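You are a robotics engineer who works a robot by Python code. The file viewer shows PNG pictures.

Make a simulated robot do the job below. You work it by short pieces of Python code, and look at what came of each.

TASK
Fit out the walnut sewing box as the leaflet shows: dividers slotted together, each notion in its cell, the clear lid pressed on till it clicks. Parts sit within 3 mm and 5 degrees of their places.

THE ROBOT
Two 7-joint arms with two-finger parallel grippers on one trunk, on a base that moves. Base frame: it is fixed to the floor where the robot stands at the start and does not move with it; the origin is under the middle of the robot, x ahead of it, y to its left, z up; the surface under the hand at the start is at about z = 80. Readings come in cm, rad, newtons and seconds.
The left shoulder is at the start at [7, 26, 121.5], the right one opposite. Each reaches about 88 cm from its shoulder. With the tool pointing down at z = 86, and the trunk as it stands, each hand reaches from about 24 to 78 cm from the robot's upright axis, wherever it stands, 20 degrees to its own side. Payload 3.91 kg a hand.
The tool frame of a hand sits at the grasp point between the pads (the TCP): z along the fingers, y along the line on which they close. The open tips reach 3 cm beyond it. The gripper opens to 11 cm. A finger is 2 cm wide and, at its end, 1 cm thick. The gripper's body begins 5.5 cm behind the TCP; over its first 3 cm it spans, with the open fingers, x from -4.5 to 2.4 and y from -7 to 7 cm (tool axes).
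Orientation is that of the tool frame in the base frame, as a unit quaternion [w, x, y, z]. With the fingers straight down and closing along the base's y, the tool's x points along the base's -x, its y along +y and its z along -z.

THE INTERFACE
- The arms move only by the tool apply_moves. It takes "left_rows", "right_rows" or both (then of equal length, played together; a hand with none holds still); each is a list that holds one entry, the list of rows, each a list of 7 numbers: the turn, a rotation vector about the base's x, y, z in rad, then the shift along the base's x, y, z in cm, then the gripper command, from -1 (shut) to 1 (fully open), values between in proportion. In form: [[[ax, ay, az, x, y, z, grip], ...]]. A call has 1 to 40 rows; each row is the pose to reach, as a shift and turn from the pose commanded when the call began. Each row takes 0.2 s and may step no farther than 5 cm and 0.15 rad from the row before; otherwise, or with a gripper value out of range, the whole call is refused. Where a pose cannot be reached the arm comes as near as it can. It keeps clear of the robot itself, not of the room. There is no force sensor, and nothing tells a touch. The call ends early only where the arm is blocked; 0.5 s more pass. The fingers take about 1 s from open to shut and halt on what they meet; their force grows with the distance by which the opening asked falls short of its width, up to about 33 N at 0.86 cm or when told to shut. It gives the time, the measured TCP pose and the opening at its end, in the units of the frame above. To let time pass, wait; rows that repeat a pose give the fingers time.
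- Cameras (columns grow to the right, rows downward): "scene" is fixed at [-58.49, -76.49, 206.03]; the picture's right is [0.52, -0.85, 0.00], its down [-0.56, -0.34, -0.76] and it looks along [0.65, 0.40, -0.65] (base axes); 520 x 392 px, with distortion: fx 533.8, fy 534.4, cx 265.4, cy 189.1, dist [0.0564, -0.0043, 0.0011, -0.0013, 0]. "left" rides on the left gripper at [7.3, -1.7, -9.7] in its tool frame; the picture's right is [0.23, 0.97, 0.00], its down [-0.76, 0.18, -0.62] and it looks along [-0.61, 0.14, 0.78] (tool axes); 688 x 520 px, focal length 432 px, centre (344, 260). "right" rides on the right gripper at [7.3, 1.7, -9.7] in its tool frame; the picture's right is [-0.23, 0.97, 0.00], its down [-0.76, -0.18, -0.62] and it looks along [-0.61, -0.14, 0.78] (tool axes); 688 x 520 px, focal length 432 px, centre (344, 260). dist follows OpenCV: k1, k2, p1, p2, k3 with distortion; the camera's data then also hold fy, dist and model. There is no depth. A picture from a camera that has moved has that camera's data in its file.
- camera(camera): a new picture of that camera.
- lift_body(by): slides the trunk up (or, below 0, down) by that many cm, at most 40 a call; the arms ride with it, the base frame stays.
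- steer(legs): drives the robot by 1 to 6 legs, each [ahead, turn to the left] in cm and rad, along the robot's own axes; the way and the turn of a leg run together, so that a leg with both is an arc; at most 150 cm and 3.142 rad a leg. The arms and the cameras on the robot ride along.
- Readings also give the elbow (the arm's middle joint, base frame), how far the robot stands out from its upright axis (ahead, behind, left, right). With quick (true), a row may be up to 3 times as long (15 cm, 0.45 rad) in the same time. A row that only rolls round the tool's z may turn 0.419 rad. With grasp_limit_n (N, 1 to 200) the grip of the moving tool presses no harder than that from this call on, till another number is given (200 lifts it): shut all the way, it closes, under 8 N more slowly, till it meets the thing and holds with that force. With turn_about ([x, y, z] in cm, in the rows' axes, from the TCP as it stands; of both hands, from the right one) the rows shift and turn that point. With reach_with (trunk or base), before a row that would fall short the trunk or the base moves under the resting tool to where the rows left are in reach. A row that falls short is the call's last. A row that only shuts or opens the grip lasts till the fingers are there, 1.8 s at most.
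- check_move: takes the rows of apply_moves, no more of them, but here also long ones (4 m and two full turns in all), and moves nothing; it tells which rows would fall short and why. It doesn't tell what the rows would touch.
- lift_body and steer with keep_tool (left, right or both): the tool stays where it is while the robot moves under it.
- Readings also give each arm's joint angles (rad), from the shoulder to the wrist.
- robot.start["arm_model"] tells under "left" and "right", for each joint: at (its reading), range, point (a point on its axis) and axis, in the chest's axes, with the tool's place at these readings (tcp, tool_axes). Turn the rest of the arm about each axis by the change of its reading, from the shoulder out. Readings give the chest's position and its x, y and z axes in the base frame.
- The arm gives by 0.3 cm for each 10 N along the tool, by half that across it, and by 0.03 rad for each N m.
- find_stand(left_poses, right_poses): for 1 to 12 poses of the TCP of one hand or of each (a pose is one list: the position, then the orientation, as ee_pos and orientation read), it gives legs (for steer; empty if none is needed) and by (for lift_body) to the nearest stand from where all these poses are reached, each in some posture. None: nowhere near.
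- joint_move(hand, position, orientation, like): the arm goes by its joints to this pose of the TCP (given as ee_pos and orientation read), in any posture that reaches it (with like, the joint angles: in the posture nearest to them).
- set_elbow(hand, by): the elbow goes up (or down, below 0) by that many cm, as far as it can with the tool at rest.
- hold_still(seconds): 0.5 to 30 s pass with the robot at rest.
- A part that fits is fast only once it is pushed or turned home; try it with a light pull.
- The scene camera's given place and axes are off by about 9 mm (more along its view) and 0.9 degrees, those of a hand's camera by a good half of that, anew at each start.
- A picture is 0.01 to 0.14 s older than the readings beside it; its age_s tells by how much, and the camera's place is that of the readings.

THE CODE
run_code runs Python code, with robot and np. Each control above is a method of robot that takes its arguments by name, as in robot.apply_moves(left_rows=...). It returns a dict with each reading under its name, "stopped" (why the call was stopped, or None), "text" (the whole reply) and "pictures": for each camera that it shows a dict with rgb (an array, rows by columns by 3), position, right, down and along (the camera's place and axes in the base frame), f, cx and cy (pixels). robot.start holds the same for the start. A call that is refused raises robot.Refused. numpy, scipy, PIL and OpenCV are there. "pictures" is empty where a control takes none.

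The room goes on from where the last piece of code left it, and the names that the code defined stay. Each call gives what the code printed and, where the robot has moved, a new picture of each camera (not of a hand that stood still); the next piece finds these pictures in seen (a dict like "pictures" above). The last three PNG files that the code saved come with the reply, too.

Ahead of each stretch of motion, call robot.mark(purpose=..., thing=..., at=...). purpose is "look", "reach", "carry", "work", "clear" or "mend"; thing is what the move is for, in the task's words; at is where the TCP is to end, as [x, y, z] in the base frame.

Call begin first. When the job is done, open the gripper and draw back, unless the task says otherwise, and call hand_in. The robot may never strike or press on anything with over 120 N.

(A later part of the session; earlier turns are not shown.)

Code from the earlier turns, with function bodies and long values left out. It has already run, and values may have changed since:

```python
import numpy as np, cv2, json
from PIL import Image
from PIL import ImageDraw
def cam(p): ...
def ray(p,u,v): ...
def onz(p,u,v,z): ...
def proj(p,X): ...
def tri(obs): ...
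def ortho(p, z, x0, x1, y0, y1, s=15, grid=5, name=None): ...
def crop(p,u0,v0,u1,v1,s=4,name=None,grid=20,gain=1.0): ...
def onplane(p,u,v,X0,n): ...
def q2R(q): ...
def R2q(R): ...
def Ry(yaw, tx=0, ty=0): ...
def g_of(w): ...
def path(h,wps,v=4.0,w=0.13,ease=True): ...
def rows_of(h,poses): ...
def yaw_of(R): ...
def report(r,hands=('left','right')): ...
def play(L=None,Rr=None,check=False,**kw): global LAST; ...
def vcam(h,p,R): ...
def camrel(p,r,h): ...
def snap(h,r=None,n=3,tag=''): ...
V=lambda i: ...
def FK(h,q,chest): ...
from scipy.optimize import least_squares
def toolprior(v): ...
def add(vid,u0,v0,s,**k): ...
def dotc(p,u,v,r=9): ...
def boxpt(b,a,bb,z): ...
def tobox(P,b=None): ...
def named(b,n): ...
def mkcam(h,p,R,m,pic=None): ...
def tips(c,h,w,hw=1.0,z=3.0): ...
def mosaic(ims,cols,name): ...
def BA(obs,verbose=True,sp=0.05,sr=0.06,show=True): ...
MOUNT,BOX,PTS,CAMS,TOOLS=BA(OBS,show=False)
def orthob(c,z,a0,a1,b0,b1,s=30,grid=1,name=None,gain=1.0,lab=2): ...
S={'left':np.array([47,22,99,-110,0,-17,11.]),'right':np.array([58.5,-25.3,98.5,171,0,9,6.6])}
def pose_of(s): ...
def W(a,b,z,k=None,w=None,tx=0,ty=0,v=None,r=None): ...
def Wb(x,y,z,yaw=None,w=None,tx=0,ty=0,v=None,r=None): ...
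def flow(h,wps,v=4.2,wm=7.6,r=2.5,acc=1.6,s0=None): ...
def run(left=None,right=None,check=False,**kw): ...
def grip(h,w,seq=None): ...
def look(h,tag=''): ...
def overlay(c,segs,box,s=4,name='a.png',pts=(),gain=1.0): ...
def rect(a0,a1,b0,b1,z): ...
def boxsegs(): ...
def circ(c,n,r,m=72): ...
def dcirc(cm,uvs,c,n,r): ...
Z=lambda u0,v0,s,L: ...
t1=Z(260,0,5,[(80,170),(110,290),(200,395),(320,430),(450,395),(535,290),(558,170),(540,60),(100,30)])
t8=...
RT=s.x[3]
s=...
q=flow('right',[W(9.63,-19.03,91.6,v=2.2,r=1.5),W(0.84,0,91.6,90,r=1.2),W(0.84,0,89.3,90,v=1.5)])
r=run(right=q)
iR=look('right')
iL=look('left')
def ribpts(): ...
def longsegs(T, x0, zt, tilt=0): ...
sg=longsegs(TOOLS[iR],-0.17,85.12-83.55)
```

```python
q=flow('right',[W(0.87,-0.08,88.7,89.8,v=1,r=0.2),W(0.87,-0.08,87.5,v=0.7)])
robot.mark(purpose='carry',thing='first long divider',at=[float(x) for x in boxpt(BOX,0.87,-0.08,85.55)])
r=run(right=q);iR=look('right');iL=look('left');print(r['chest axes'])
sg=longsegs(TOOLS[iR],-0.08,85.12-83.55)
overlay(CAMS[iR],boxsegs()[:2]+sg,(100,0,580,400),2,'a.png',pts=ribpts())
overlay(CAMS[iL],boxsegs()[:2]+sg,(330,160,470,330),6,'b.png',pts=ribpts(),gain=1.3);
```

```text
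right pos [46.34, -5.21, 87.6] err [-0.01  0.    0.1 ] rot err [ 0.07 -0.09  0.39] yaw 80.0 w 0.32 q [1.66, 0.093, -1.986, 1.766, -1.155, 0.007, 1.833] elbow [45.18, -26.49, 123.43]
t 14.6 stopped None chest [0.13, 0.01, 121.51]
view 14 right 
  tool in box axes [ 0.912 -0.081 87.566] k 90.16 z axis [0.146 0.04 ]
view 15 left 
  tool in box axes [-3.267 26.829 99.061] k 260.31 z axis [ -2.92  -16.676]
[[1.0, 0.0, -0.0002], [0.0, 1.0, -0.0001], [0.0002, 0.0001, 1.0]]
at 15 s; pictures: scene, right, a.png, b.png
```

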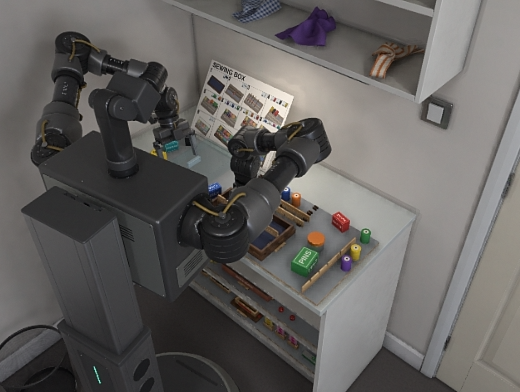

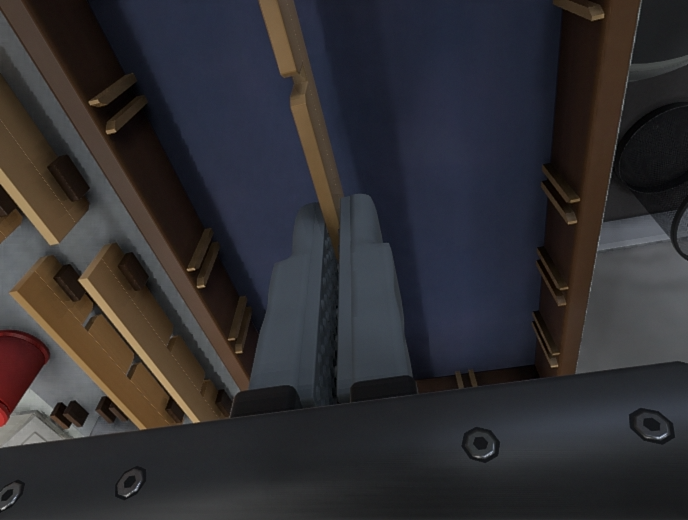

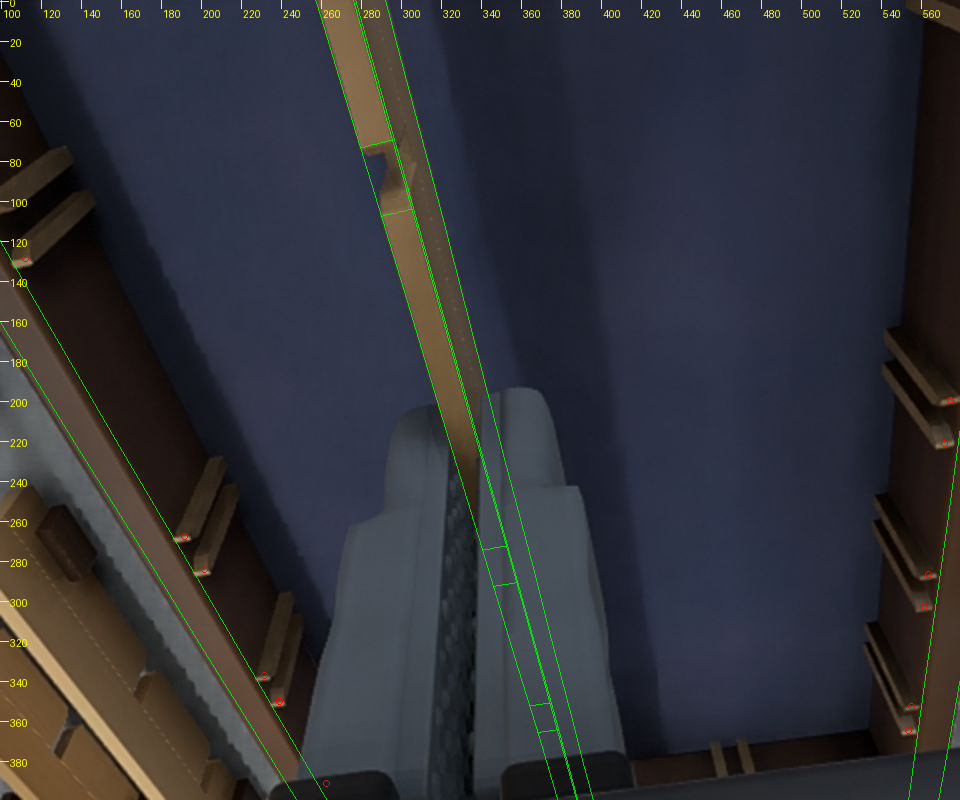

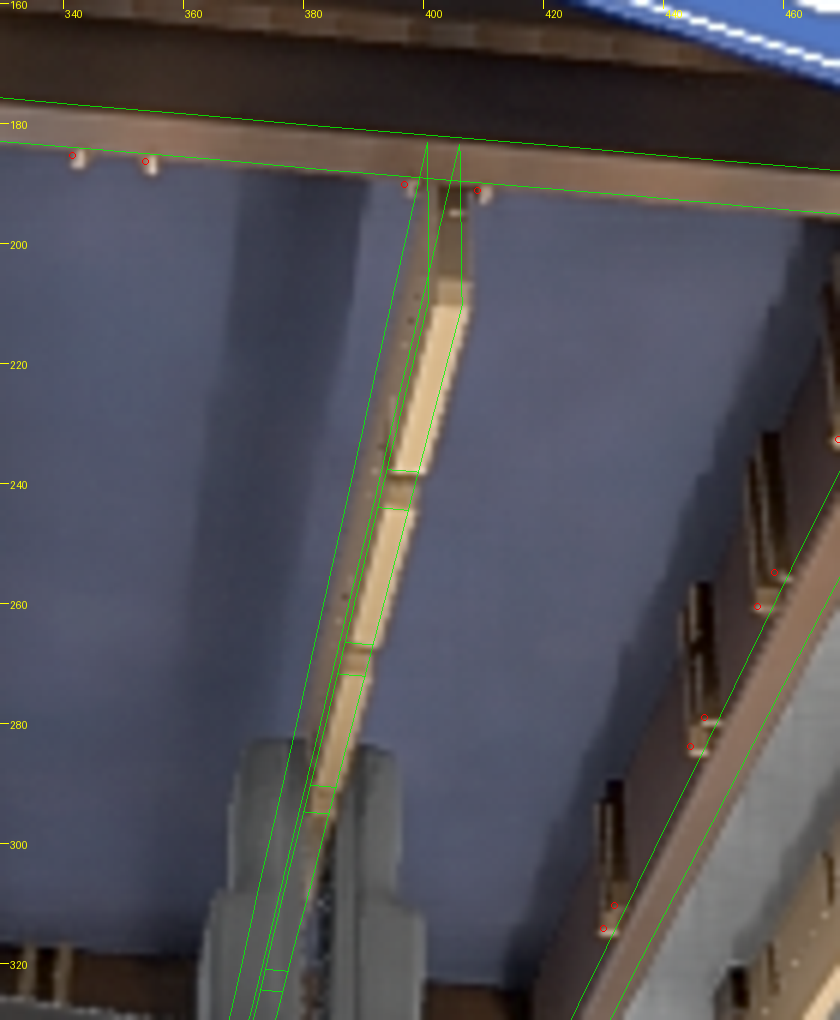

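```python
q=flow('right',[W(0.85,-0.08,85.45,v=0.8)])
r=run(right=q);iR=look('right');iL=look('left');print(r['chest axes'])
sg=longsegs(TOOLS[iR],-0.08,85.12-83.55)
overlay(CAMS[iL],boxsegs()[:2]+sg,(330,160,470,330),6,'b.png',pts=ribpts(),gain=1.3);
```

```text
right pos [46.36, -5.14, 85.71] err [0.03 0.07 0.26] rot err [-0.01 -0.16  0.39] yaw 80.0 w 0.32 q [1.621, 0.086, -2.004, 1.74, -1.141, -0.023, 1.813] elbow [45.01, -26.2, 122.16]
t 15.5 stopped None chest [-0.07, 0.17, 121.59]
view 16 right 
  tool in box axes [ 0.819 -0.    85.705] k 90.22 z axis [ 0.204 -0.038]
view 17 left 
  tool in box axes [-3.392 26.864 99.081] k 260.24 z axis [ -2.894 -16.695]
[[1.0, 0.0, 0.0007], [0.0, 1.0, -0.0003], [-0.0007, 0.0003, 1.0]]
at 16 s; pictures: scene, right, b.png
```

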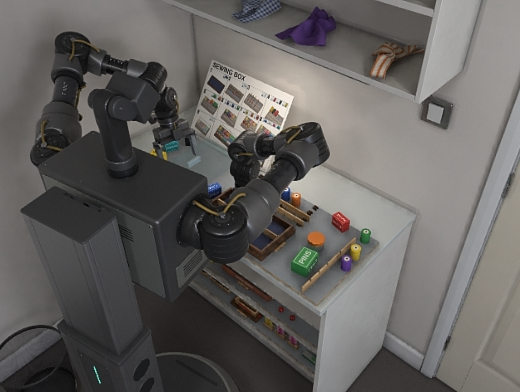

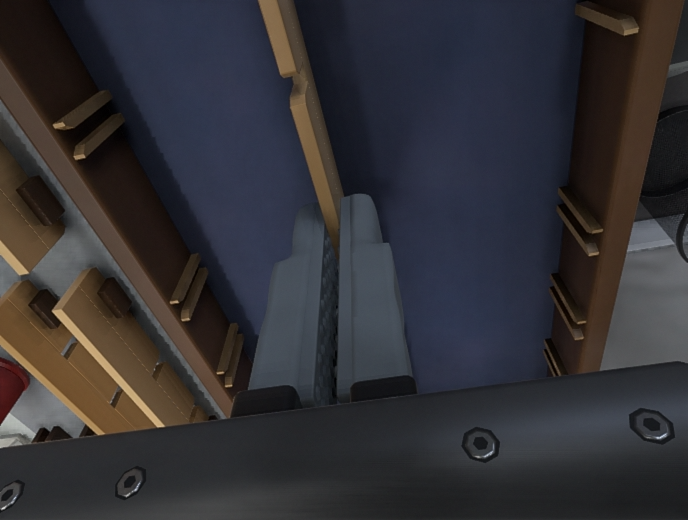

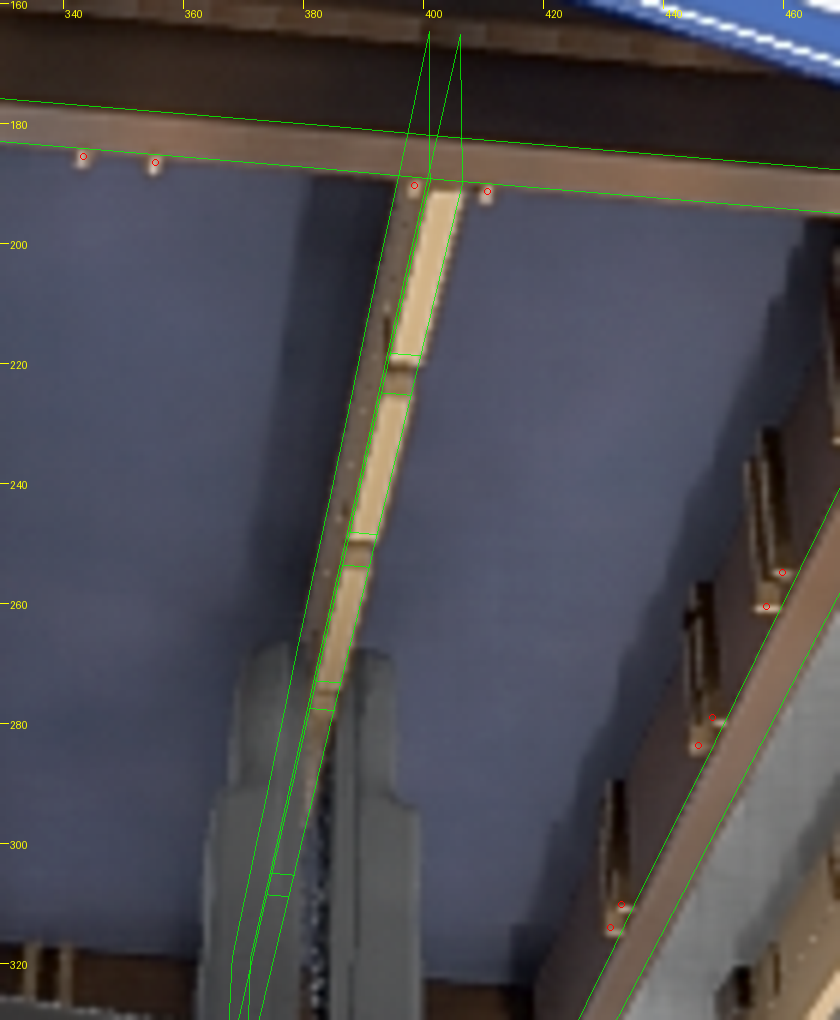

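```python
robot.mark(purpose='clear',thing='first long divider',at=[float(x) for x in boxpt(BOX,0.85,-0.08,89)])
r=run(right=grip('right',2.0))
q=flow('right',[W(0.85,-0.08,92,v=2.5,r=2),W(6,-31.8,94,180,2.0,r=0)])
print(len(q))
robot.mark(purpose='reach',thing='second long divider',at=[float(x) for x in boxpt(BOX,4.06,-31.8,85)])
r=run(right=q);iR=look('right');iL=look('left')
orthob(CAMS[iR],83.55,-12,16,-42,-16,44,2,'a.png');
overlay(CAMS[iL],boxsegs()[:2],(270,150,520,350),5,'b.png',pts=ribpts(),gain=1.3);
```

```text
right pos [46.18, -5.2, 85.34] err [-0.15  0.01 -0.11] rot err [-0.01 -0.16 -0.18] yaw 79.4 w 2.02 q [1.616, 0.086, -2.004, 1.74, -1.141, -0.028, 1.822] elbow [45.04, -26.31, 121.88]
t 16.4 stopped None chest [0.01, 0.05, 121.47]
16
right pos [45.81, -37.34, 94.05] err [0.01 0.   0.05] rot err [ 0.11 -0.01  0.3 ] yaw 170.1 w 2.02 q [1.941, 0.901, -2.18, 2.012, -1.19, 0.075, -0.34] elbow [31.3, -54.2, 129.04]
t 20.0 stopped None chest [0.03, 0.02, 121.45]
view 18 right 
  tool in box axes [  6.016 -31.803  94.023] k 180.22 z axis [0.017 0.146]
view 19 left 
  tool in box axes [-3.323 26.74  99.014] k 260.25 z axis [ -2.934 -16.673]
at 20 s; pictures: scene, right, a.png, b.png
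```

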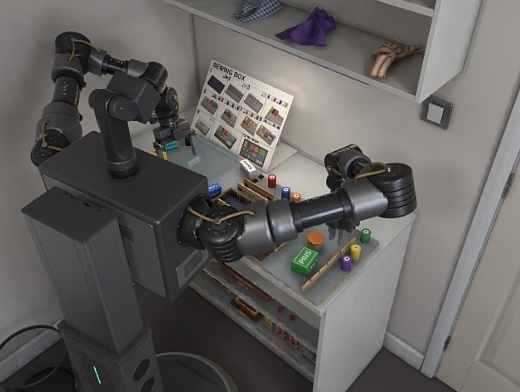

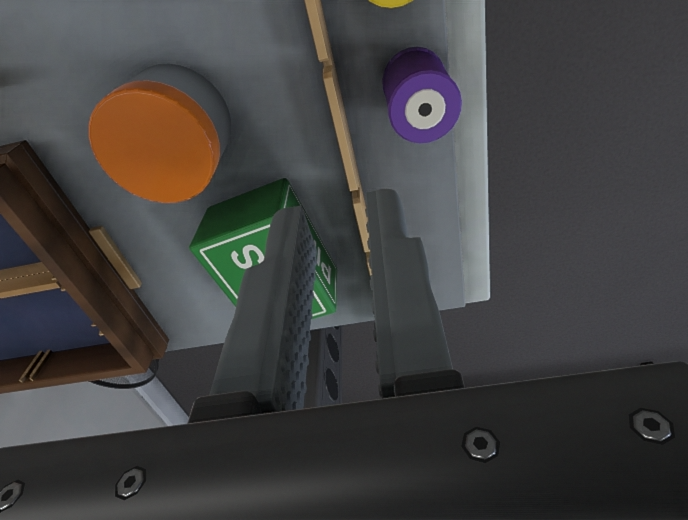

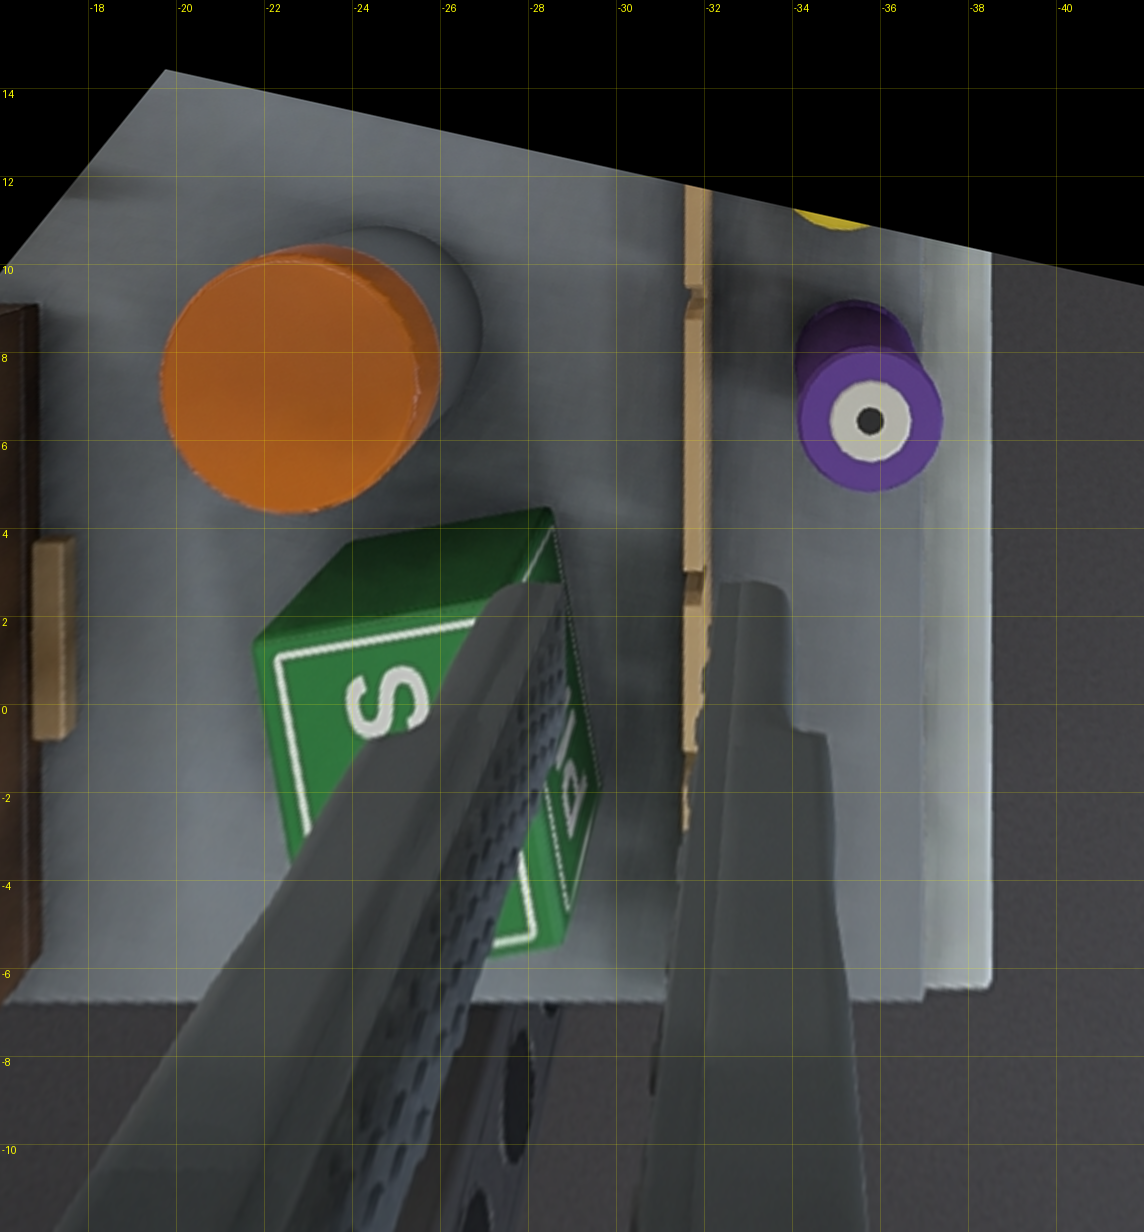

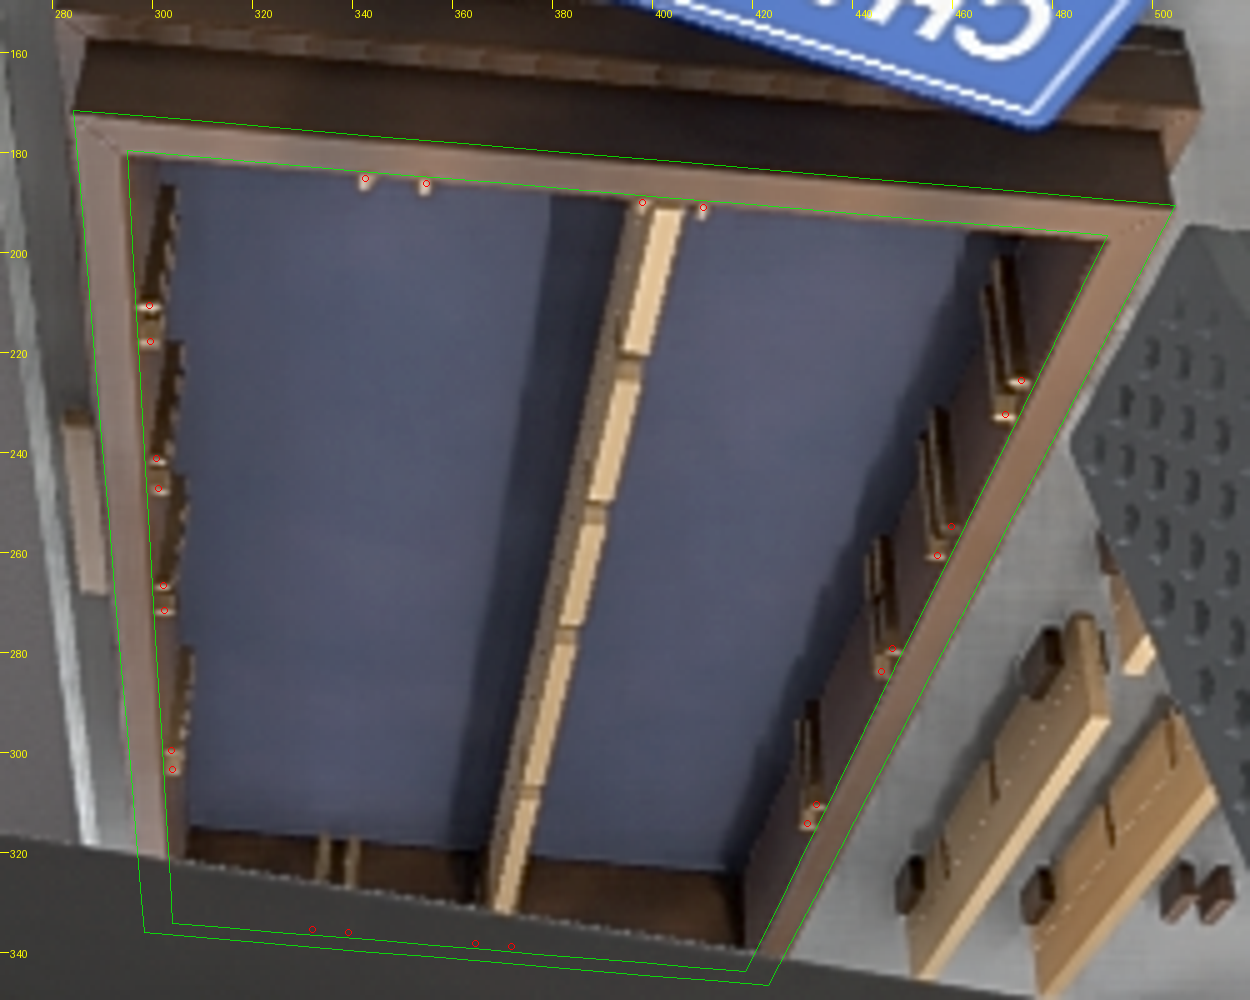

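```python
q=flow('right',[W(4.02,-31.76,89.5,179.5,2.0),W(4.02,-31.76,84.85,v=1.8)])
r=run(right=q);iR=look('right')
sg=longsegs(TOOLS[iR],0,TOOLS[iR][0][2]-83.57)
overlay(CAMS[iR],sg,(180,0,520,400),2,'a.png');
```

```text
right pos [43.87, -36.92, 84.9] err [0.01 0.03 0.05] rot err [ 0.11 -0.01  0.23] yaw 169.6 w 2.02 q [1.691, 0.901, -2.168, 1.979, -1.077, -0.122, -0.361] elbow [32.27, -54.54, 122.79]
t 21.7 stopped None chest [0.02, 0.03, 121.45]
view 20 right 
  tool in box axes [  4.015 -31.758  84.861] k 179.67 z axis [0.006 0.059]
at 22 s; pictures: scene, right, a.png
```

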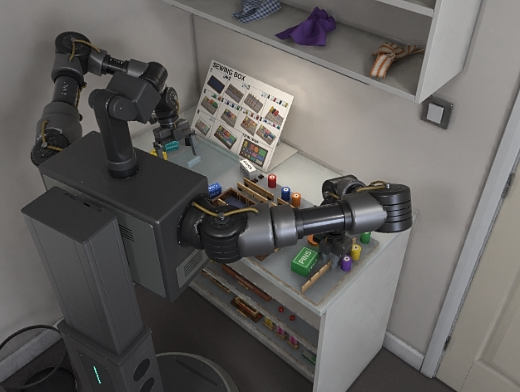

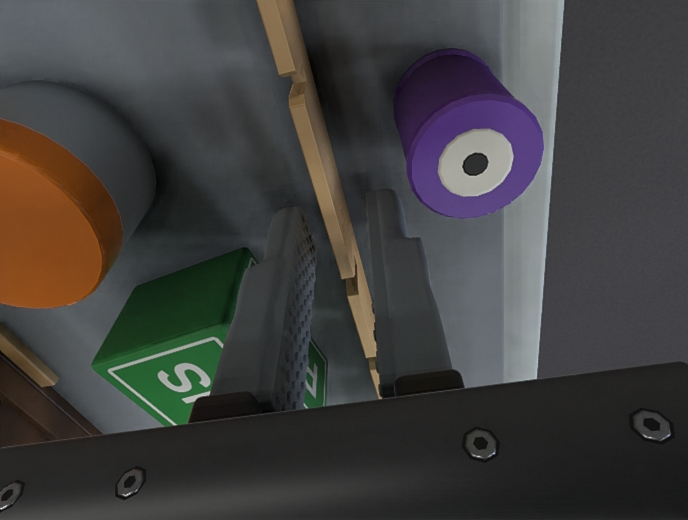

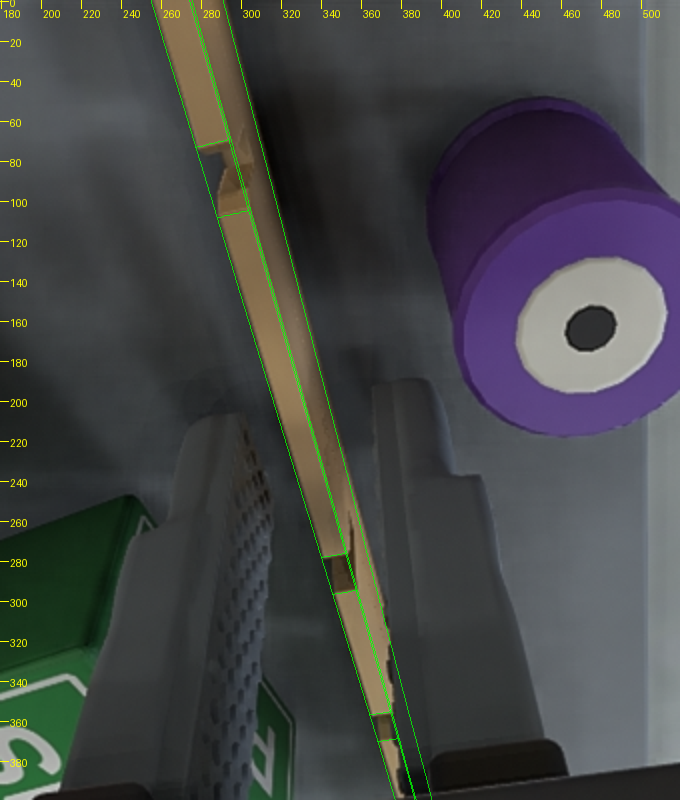

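```python
r=run(right=grip('right',0));iR=look('right');ZG=TOOLS[iR][0][2]-83.57
q=flow('right',[W(4.02,-31.76,91.6,v=2.2,r=1.5),W(-3.23,0,91.4,89.8,r=1.2),W(-3.23,0,88.9,v=1.5)])
robot.mark(purpose='carry',thing='second long divider',at=[float(x) for x in boxpt(BOX,-3.23,0,85.3)])
r=run(right=q);iR=look('right');iL=look('left')
sg=longsegs(TOOLS[iR],0,ZG)
overlay(CAMS[iR],boxsegs()[:2]+sg,(100,0,580,400),3,'a.png',pts=ribpts())
overlay(CAMS[iL],boxsegs()[:2]+sg,(290,160,430,330),6,'b.png',pts=ribpts(),gain=1.3);
```

```text
right pos [43.89, -36.92, 84.9] err [0.03 0.03 0.05] rot err [ 0.11 -0.01  0.23] yaw 169.6 w 0.31 q [1.691, 0.901, -2.166, 1.979, -1.077, -0.122, -0.361] elbow [32.27, -54.54, 122.79]
t 22.4 stopped None chest [0.03, 0.03, 121.45]
view 21 right 
  tool in box axes [  4.04  -31.741  84.872] k 179.67 z axis [0.029 0.088]
right pos [42.31, -4.46, 88.82] err [-0.02 -0.05 -0.08] rot err [-0.01 -0.16  0.23] yaw 79.9 w 0.31 q [1.674, 0.079, -1.941, 1.916, -1.196, -0.026, 1.991] elbow [44.8, -26.08, 124.0]
t 26.3 stopped None chest [0.0, 0.06, 121.23]
view 22 right 
  tool in box axes [-3.222 -0.028 88.814] k 90.03 z axis [0.173 0.037]
view 23 left 
  tool in box axes [-3.335 26.772 98.98 ] k 260.24 z axis [ -2.932 -16.664]
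at 26 s; pictures: scene, right, a.png, b.png
```

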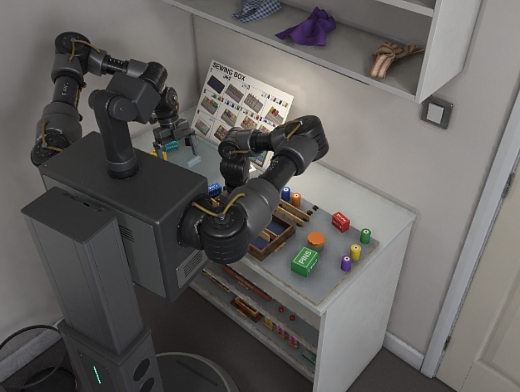

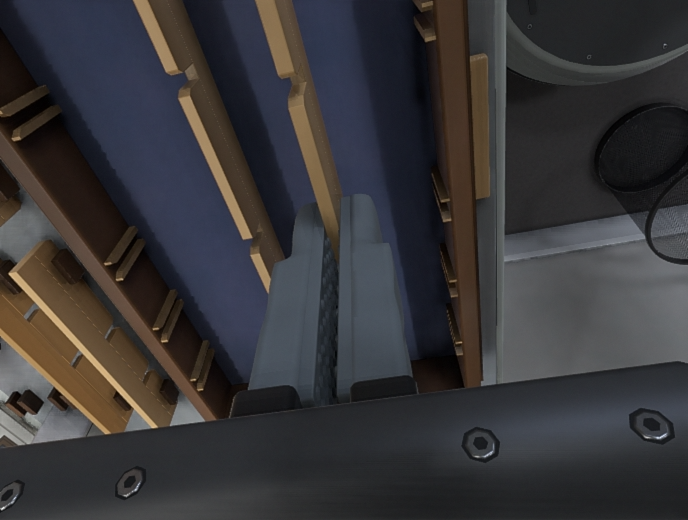

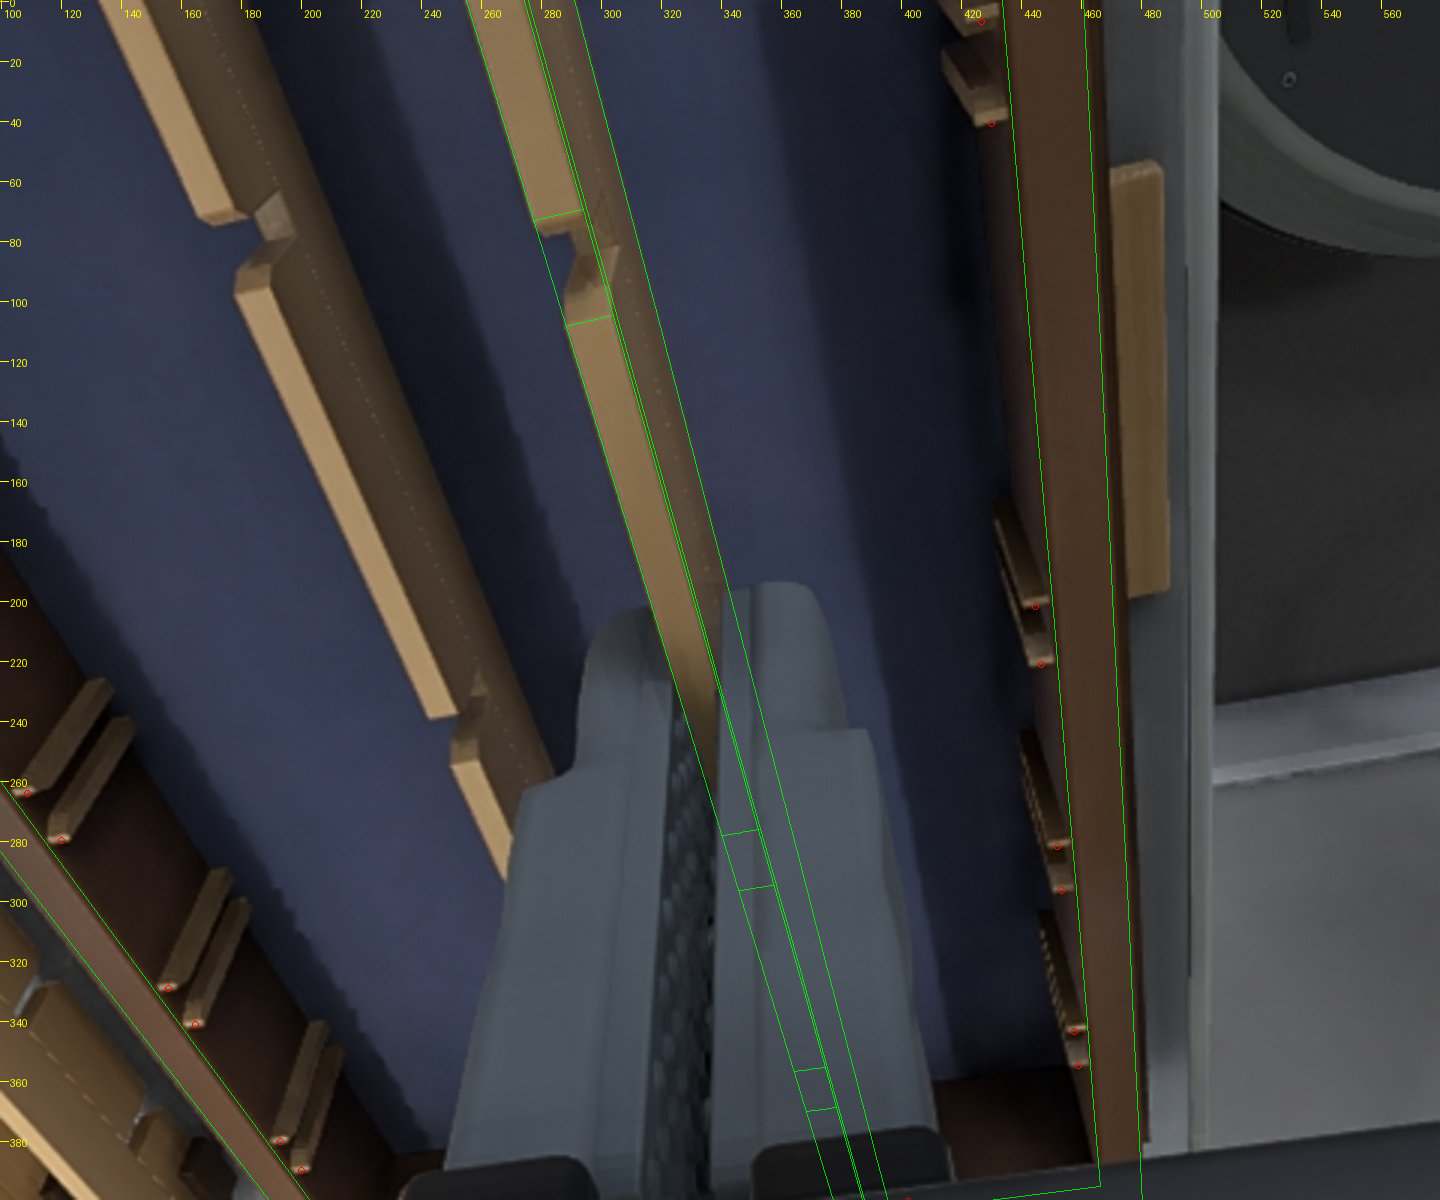

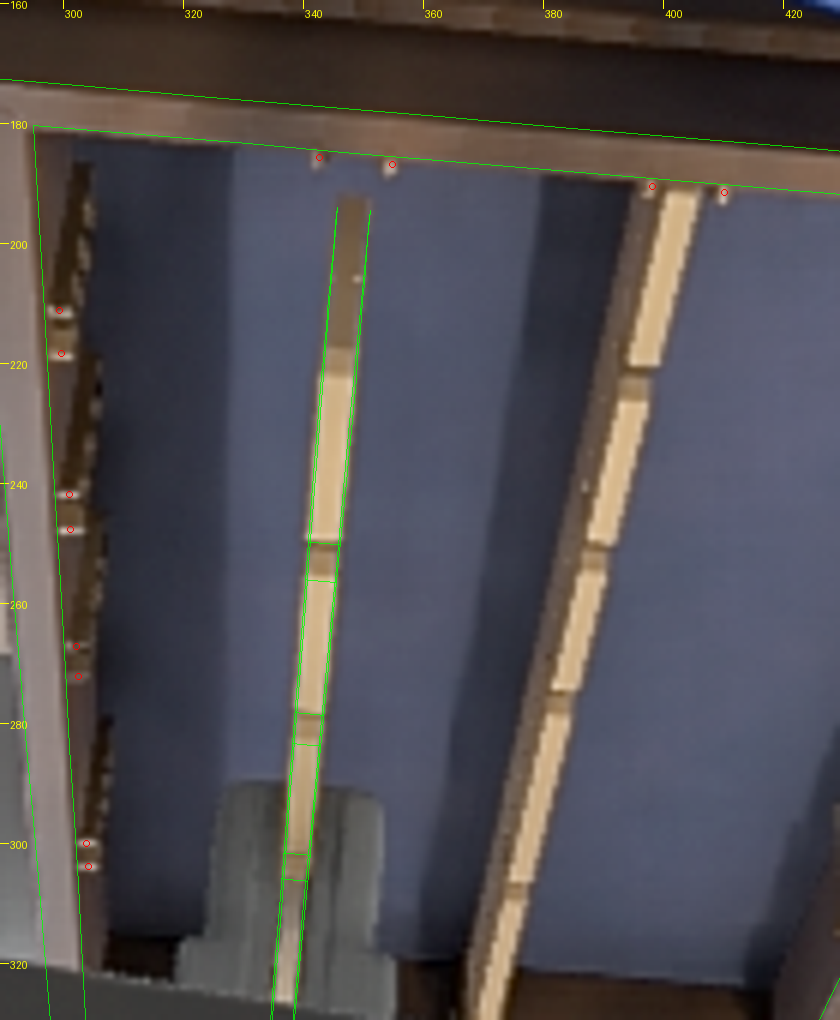

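```python
q=flow('right',[W(-3.24,-0.02,87.4,v=0.55,r=0.3),W(-3.24,-0.02,85.3,v=0.8)])
r=run(right=q);iR=look('right');iL=look('left')
sg=longsegs(TOOLS[iR],0,ZG)
overlay(CAMS[iL],boxsegs()[:2]+sg,(290,160,430,330),6,'b.png',pts=ribpts(),gain=1.3);
```

```text
right pos [42.35, -4.34, 86.17] err [0.04 0.09 0.87] rot err [ 0.12 -0.5   0.3 ] yaw 79.9 w 0.32 q [1.625, 0.065, -1.984, 1.876, -1.162, -0.073, 1.962] elbow [45.04, -25.53, 122.04]
t 27.9 stopped None chest [-0.07, -0.03, 121.42]
view 24 right 
  tool in box axes [-3.231  0.055 86.152] k 90.08 z axis [0.351 0.135]
view 25 left 
  tool in box axes [-3.491 26.811 99.109] k 260.23 z axis [ -2.896 -16.663]
at 28 s; pictures: scene, right, b.png
```

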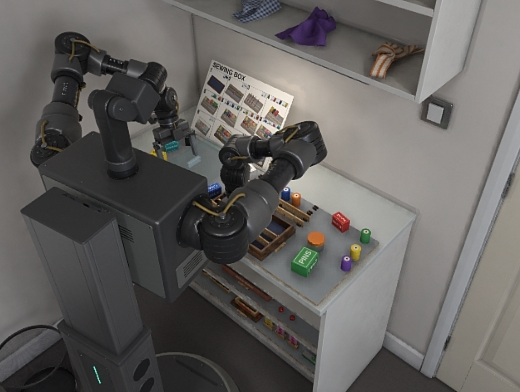

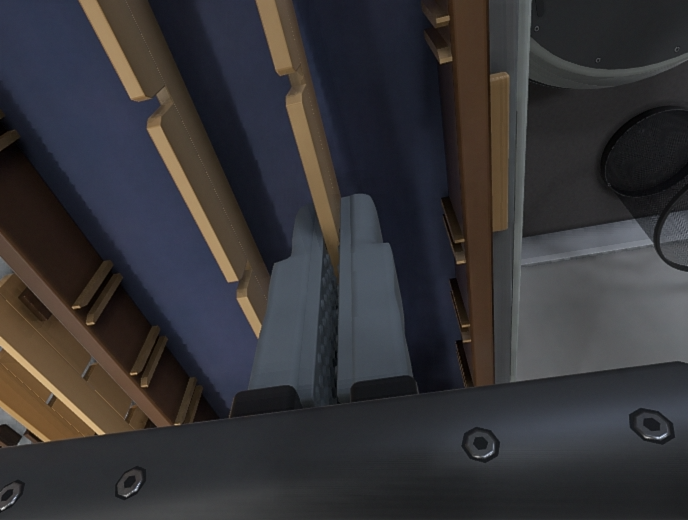

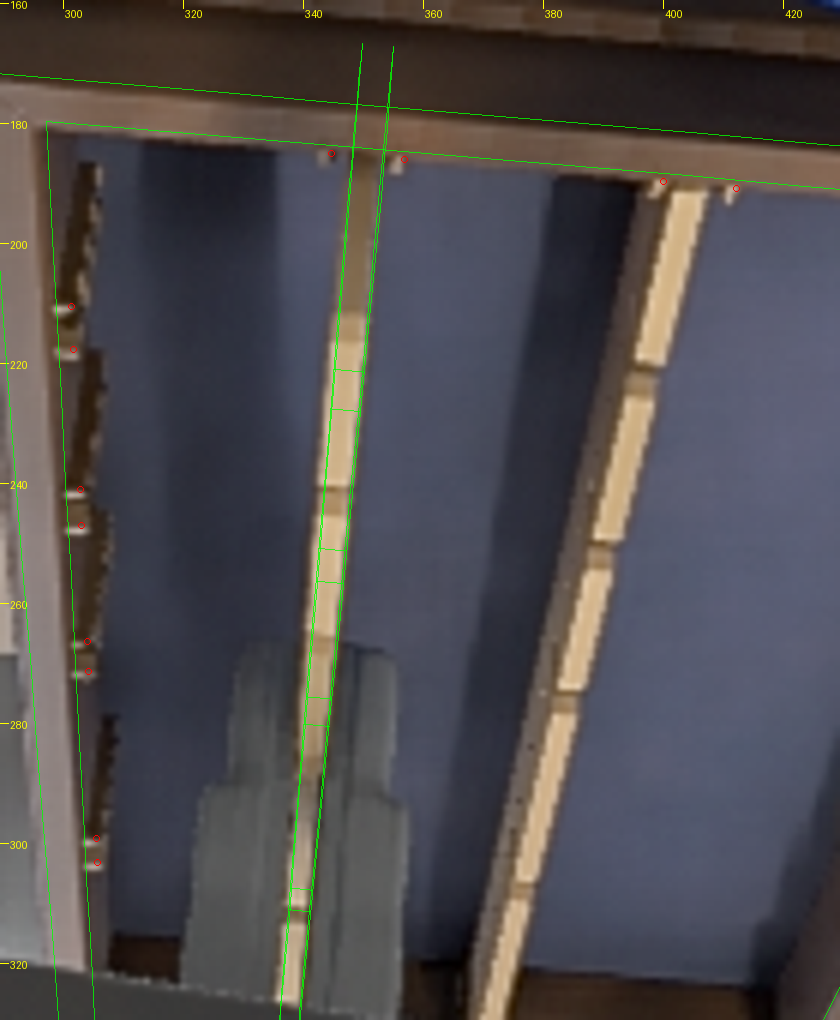

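```python
ea=boxpt(BOX,1,0,0)-boxpt(BOX,0,0,0);eb=boxpt(BOX,0,1,0)-boxpt(BOX,0,0,0)
def ona(c,u,v,a): return tobox(onplane(c,u,v,boxpt(BOX,a,0,0),ea))
def onb(c,u,v,b): return tobox(onplane(c,u,v,boxpt(BOX,0,b,0),eb))
def onzb(c,u,v,z): return tobox(onz(c,u,v,z))
def side(c,axis,val,s0,s1,z0,z1,s=60,name=None,gain=1.2,grid=0.5):
    ss=s0+(np.arange(int(abs(s1-s0)*s))+.5)/s*np.sign(s1-s0);zs=z1-(np.arange(int((z1-z0)*s))+.5)/s
    Zz,Ss=np.meshgrid(zs,ss,indexing='ij');Vv=np.full_like(Ss,val)
    P=np.moveaxis(boxpt(BOX,Vv,Ss,Zz) if axis=='a' else boxpt(BOX,Ss,Vv,Zz),0,-1)
    uv=proj(c,P).astype(np.float32);im=cv2.remap(c['rgb'],uv[...,0],uv[...,1],cv2.INTER_CUBIC);im=(255*(im/255.)**(1/gain)).astype(np.uint8)
    I=Image.fromarray(im);D=ImageDraw.Draw(I,'RGBA')
    for z in np.arange(np.ceil(z0/grid)*grid,z1,grid):
        r=(z1-z)*s;D.line([(0,r),(I.width,r)],fill=(255,255,0,45));D.text((2,r),f'{z:g}',fill=(255,255,0))
    for y in np.arange(np.ceil(min(s0,s1)/grid)*grid,max(s0,s1),grid):
        cc=abs(y-s0)*s;D.line([(cc,0),(cc,I.height)],fill=(255,255,0,45));D.text((cc+2,2),f'{y:g}',fill=(255,255,0))
    if name:I.save(name)
    return I
side(CAMS[8],'b',-31.6,7,19,80,85,110,'a.png')
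overlay(CAMS[24],longsegs(TOOLS[24],0,ZG),(220,0,400,280),5,'b.png')
crop(V(25),325,170,375,330,9,'c.png',gain=1.3,grid=10);
```

```text
at 28 s; pictures: a.png, b.png, c.png
```

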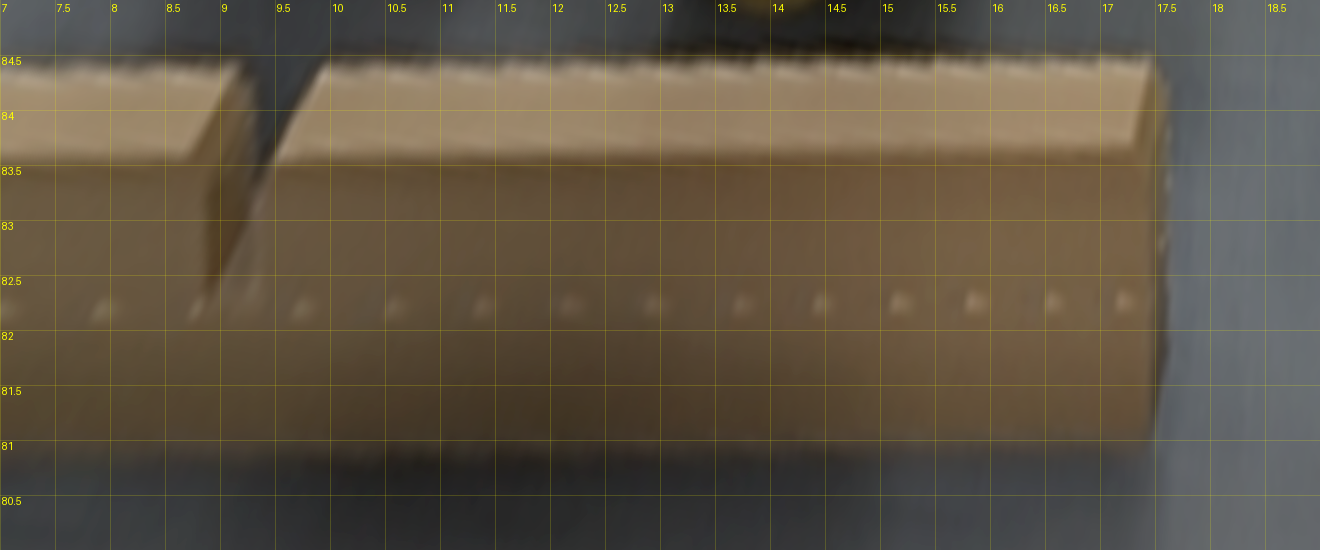

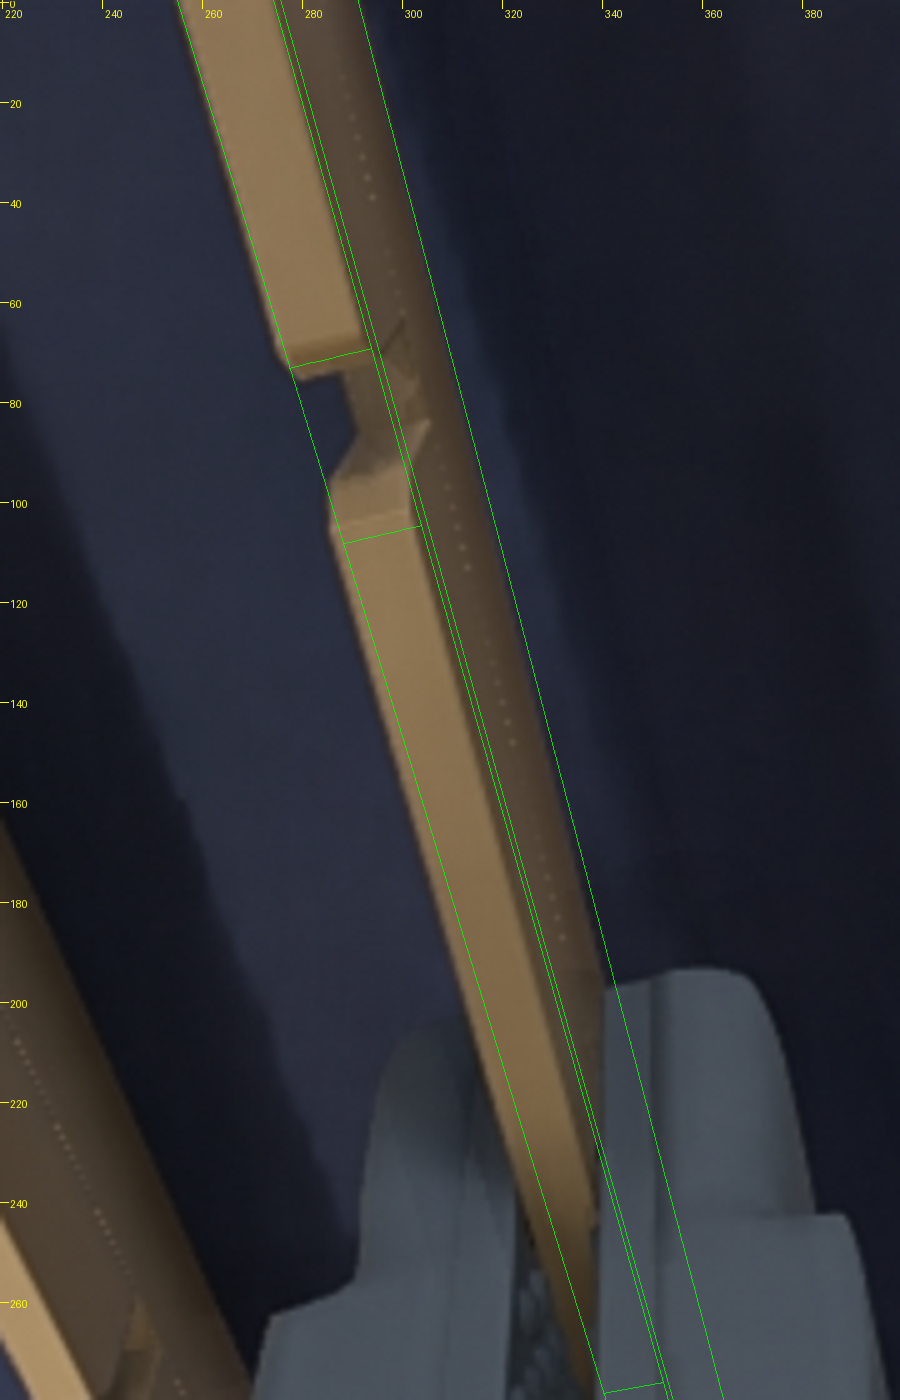

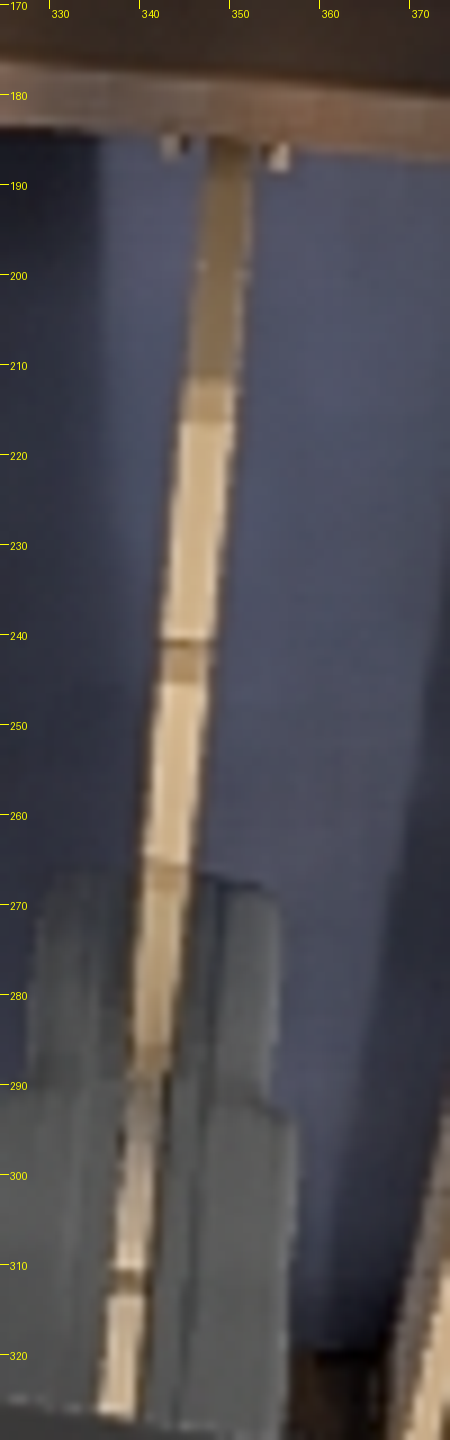

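```python
cL=dict(CAMS[25]);cL['cx']-=1.3;cL['cy']+=1.0
def dpt(x,s,h=0):  # x=(b0,ztop,tilt deg); s along, h below top
    t=np.radians(x[2]);return boxpt(BOX,-3.22,x[0]+s*np.cos(t)+h*np.sin(t),x[1]+s*np.sin(t)-h*np.cos(t))
ob=[(cL,13.25,0,216.3),(cL,9.602+.4,0,240.5),(cL,9.602-.4,0,245.2),(cL,5.494+.4,0,264.7),(cL,5.494-.4,0,268.3),(cL,1.413+.4,0,285.5),(cL,-5.089+.4,0,310.5),(cL,-5.089-.4,0,313.3),(CAMS[24],-5.089-.42,0,67.3),(CAMS[24],-5.089+.42,0,103.3)]
s=least_squares(lambda x:[proj(c,dpt(x,a,h))[1]-v for c,a,h,v in ob],[0,85.4,5.8]);print(s.x,s.fun)
for a,h in[(13.45,2.6),(13.45,.25),(-13.45,2.6),(-13.45,.25),(-13.25,0)]:print(a,h,tobox(dpt(s.x,a,h)))
```

```text
[-0.084 85.459  5.776] [ 0.115 -0.44   0.075  0.03   0.684 -0.615  0.035 -0.041 -0.432  0.457]
13.45 2.6 [-3.22  13.559 84.226]
13.45 0.25 [-3.22  13.323 86.564]
-13.45 2.6 [ -3.22  -13.204  81.519]
-13.45 0.25 [ -3.22  -13.441  83.857]
-13.25 0 [ -3.22  -13.267  84.126]
at 28 s; pictures: none, as the robot has not moved
```

```python
robot.mark(purpose='mend',thing='second long divider',at=[float(x) for x in boxpt(BOX,-3.24,-0.05,84.75)])
def st_(a,b,z,h='right'):
    s=S[h].copy();s[:3]=boxpt(BOX,a,b,z);return s
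q=[st_(-3.24,-0.03,85.9),st_(-3.24,-0.08,86.25),st_(-3.24,-0.17,86.25),st_(-3.24,-0.17,86.1),st_(-3.24,-0.17,85.85),st_(-3.24,-0.15,85.6)]
r=run(right=q);iR=look('right');iL=look('left')
crop(V(iL),310,160,420,330,6,'c.png',gain=1.3,grid=10);
```

```text
right pos [42.32, -4.59, 85.72] err [ 0.03 -0.03  0.12] rot err [-0.34 -0.13  0.39] yaw 80.0 w 0.32 q [1.618, 0.065, -1.988, 1.874, -1.166, -0.077, 1.958] elbow [44.98, -25.79, 122.13]
t 29.5 stopped None chest [0.14, 0.2, 121.36]
view 26 right 
  tool in box axes [-3.196 -0.116 85.689] k 90.18 z axis [ 0.142 -0.275]
view 27 left 
  tool in box axes [-3.308 26.86  99.   ] k 260.25 z axis [ -2.938 -16.686]
at 29 s; pictures: scene, right, c.png
```

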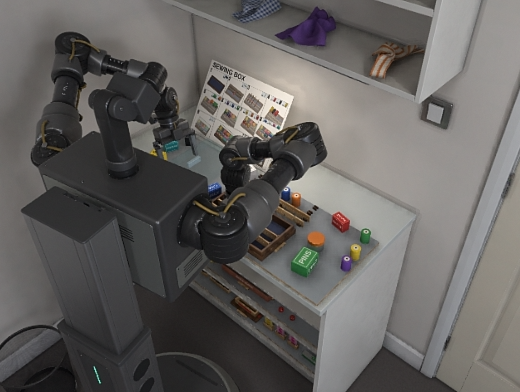

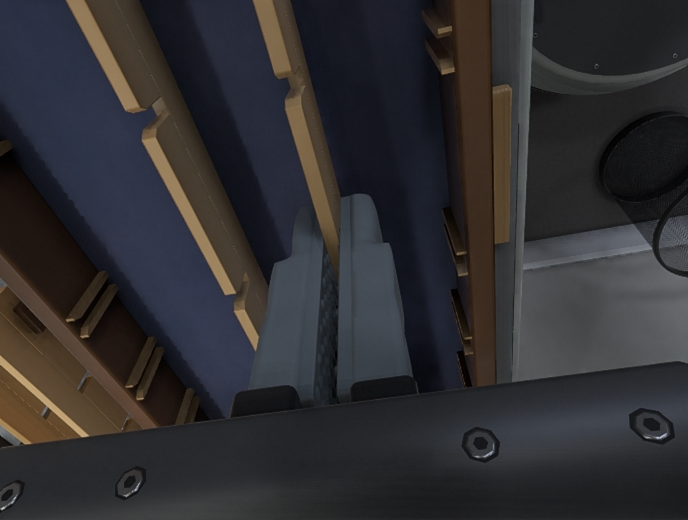

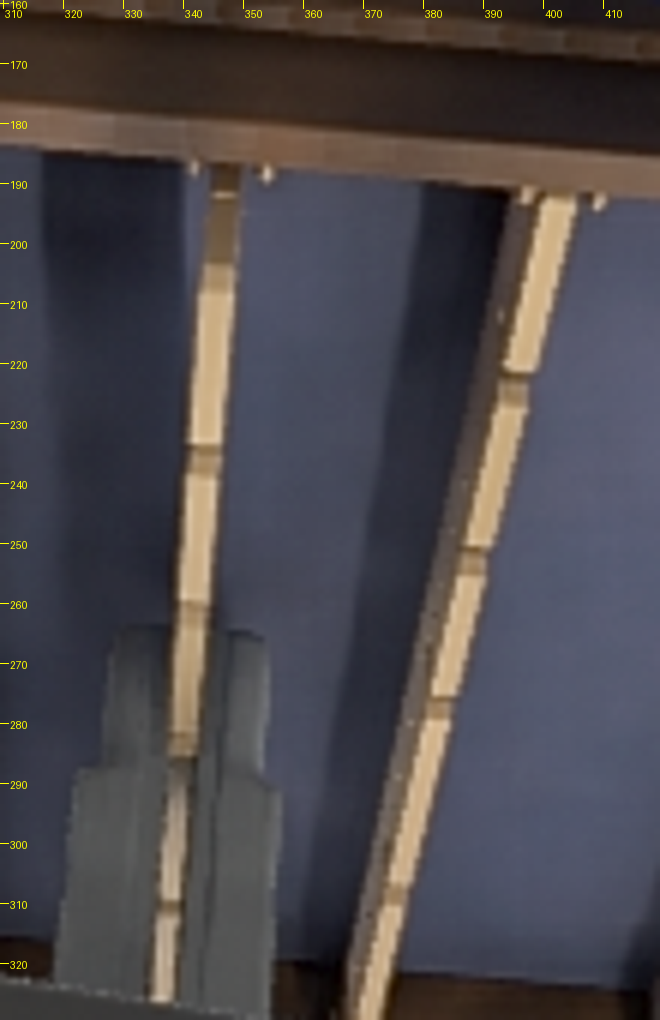

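```python
robot.mark(purpose='work',thing='second long divider',at=[float(x) for x in boxpt(BOX,-3.24,-0.06,84.62)])
q=[st_(-3.25,-0.12,85.3),st_(-3.26,-0.09,85.0),st_(-3.26,-0.07,84.75),st_(-3.26,-0.07,84.6)]
r=run(right=q);iR=look('right');iL=look('left')
overlay(CAMS[iL],boxsegs()[:2],(290,160,450,330),6,'b.png',pts=ribpts(),gain=1.3);
```

```text
right pos [42.28, -4.56, 84.86] err [-0.   -0.08  0.26] rot err [-0.34 -0.13  0.39] yaw 80.0 w 0.3 q [1.599, 0.061, -1.998, 1.857, -1.159, -0.091, 1.946] elbow [44.96, -25.5, 121.15]
t 30.6 stopped None chest [0.1, 0.18, 121.37]
view 28 right 
  tool in box axes [-3.219 -0.079 84.839] k 90.19 z axis [ 0.162 -0.29 ]
view 29 left 
  tool in box axes [-3.324 26.836 99.013] k 260.25 z axis [ -2.935 -16.68 ]
at 31 s; pictures: scene, right, b.png
```

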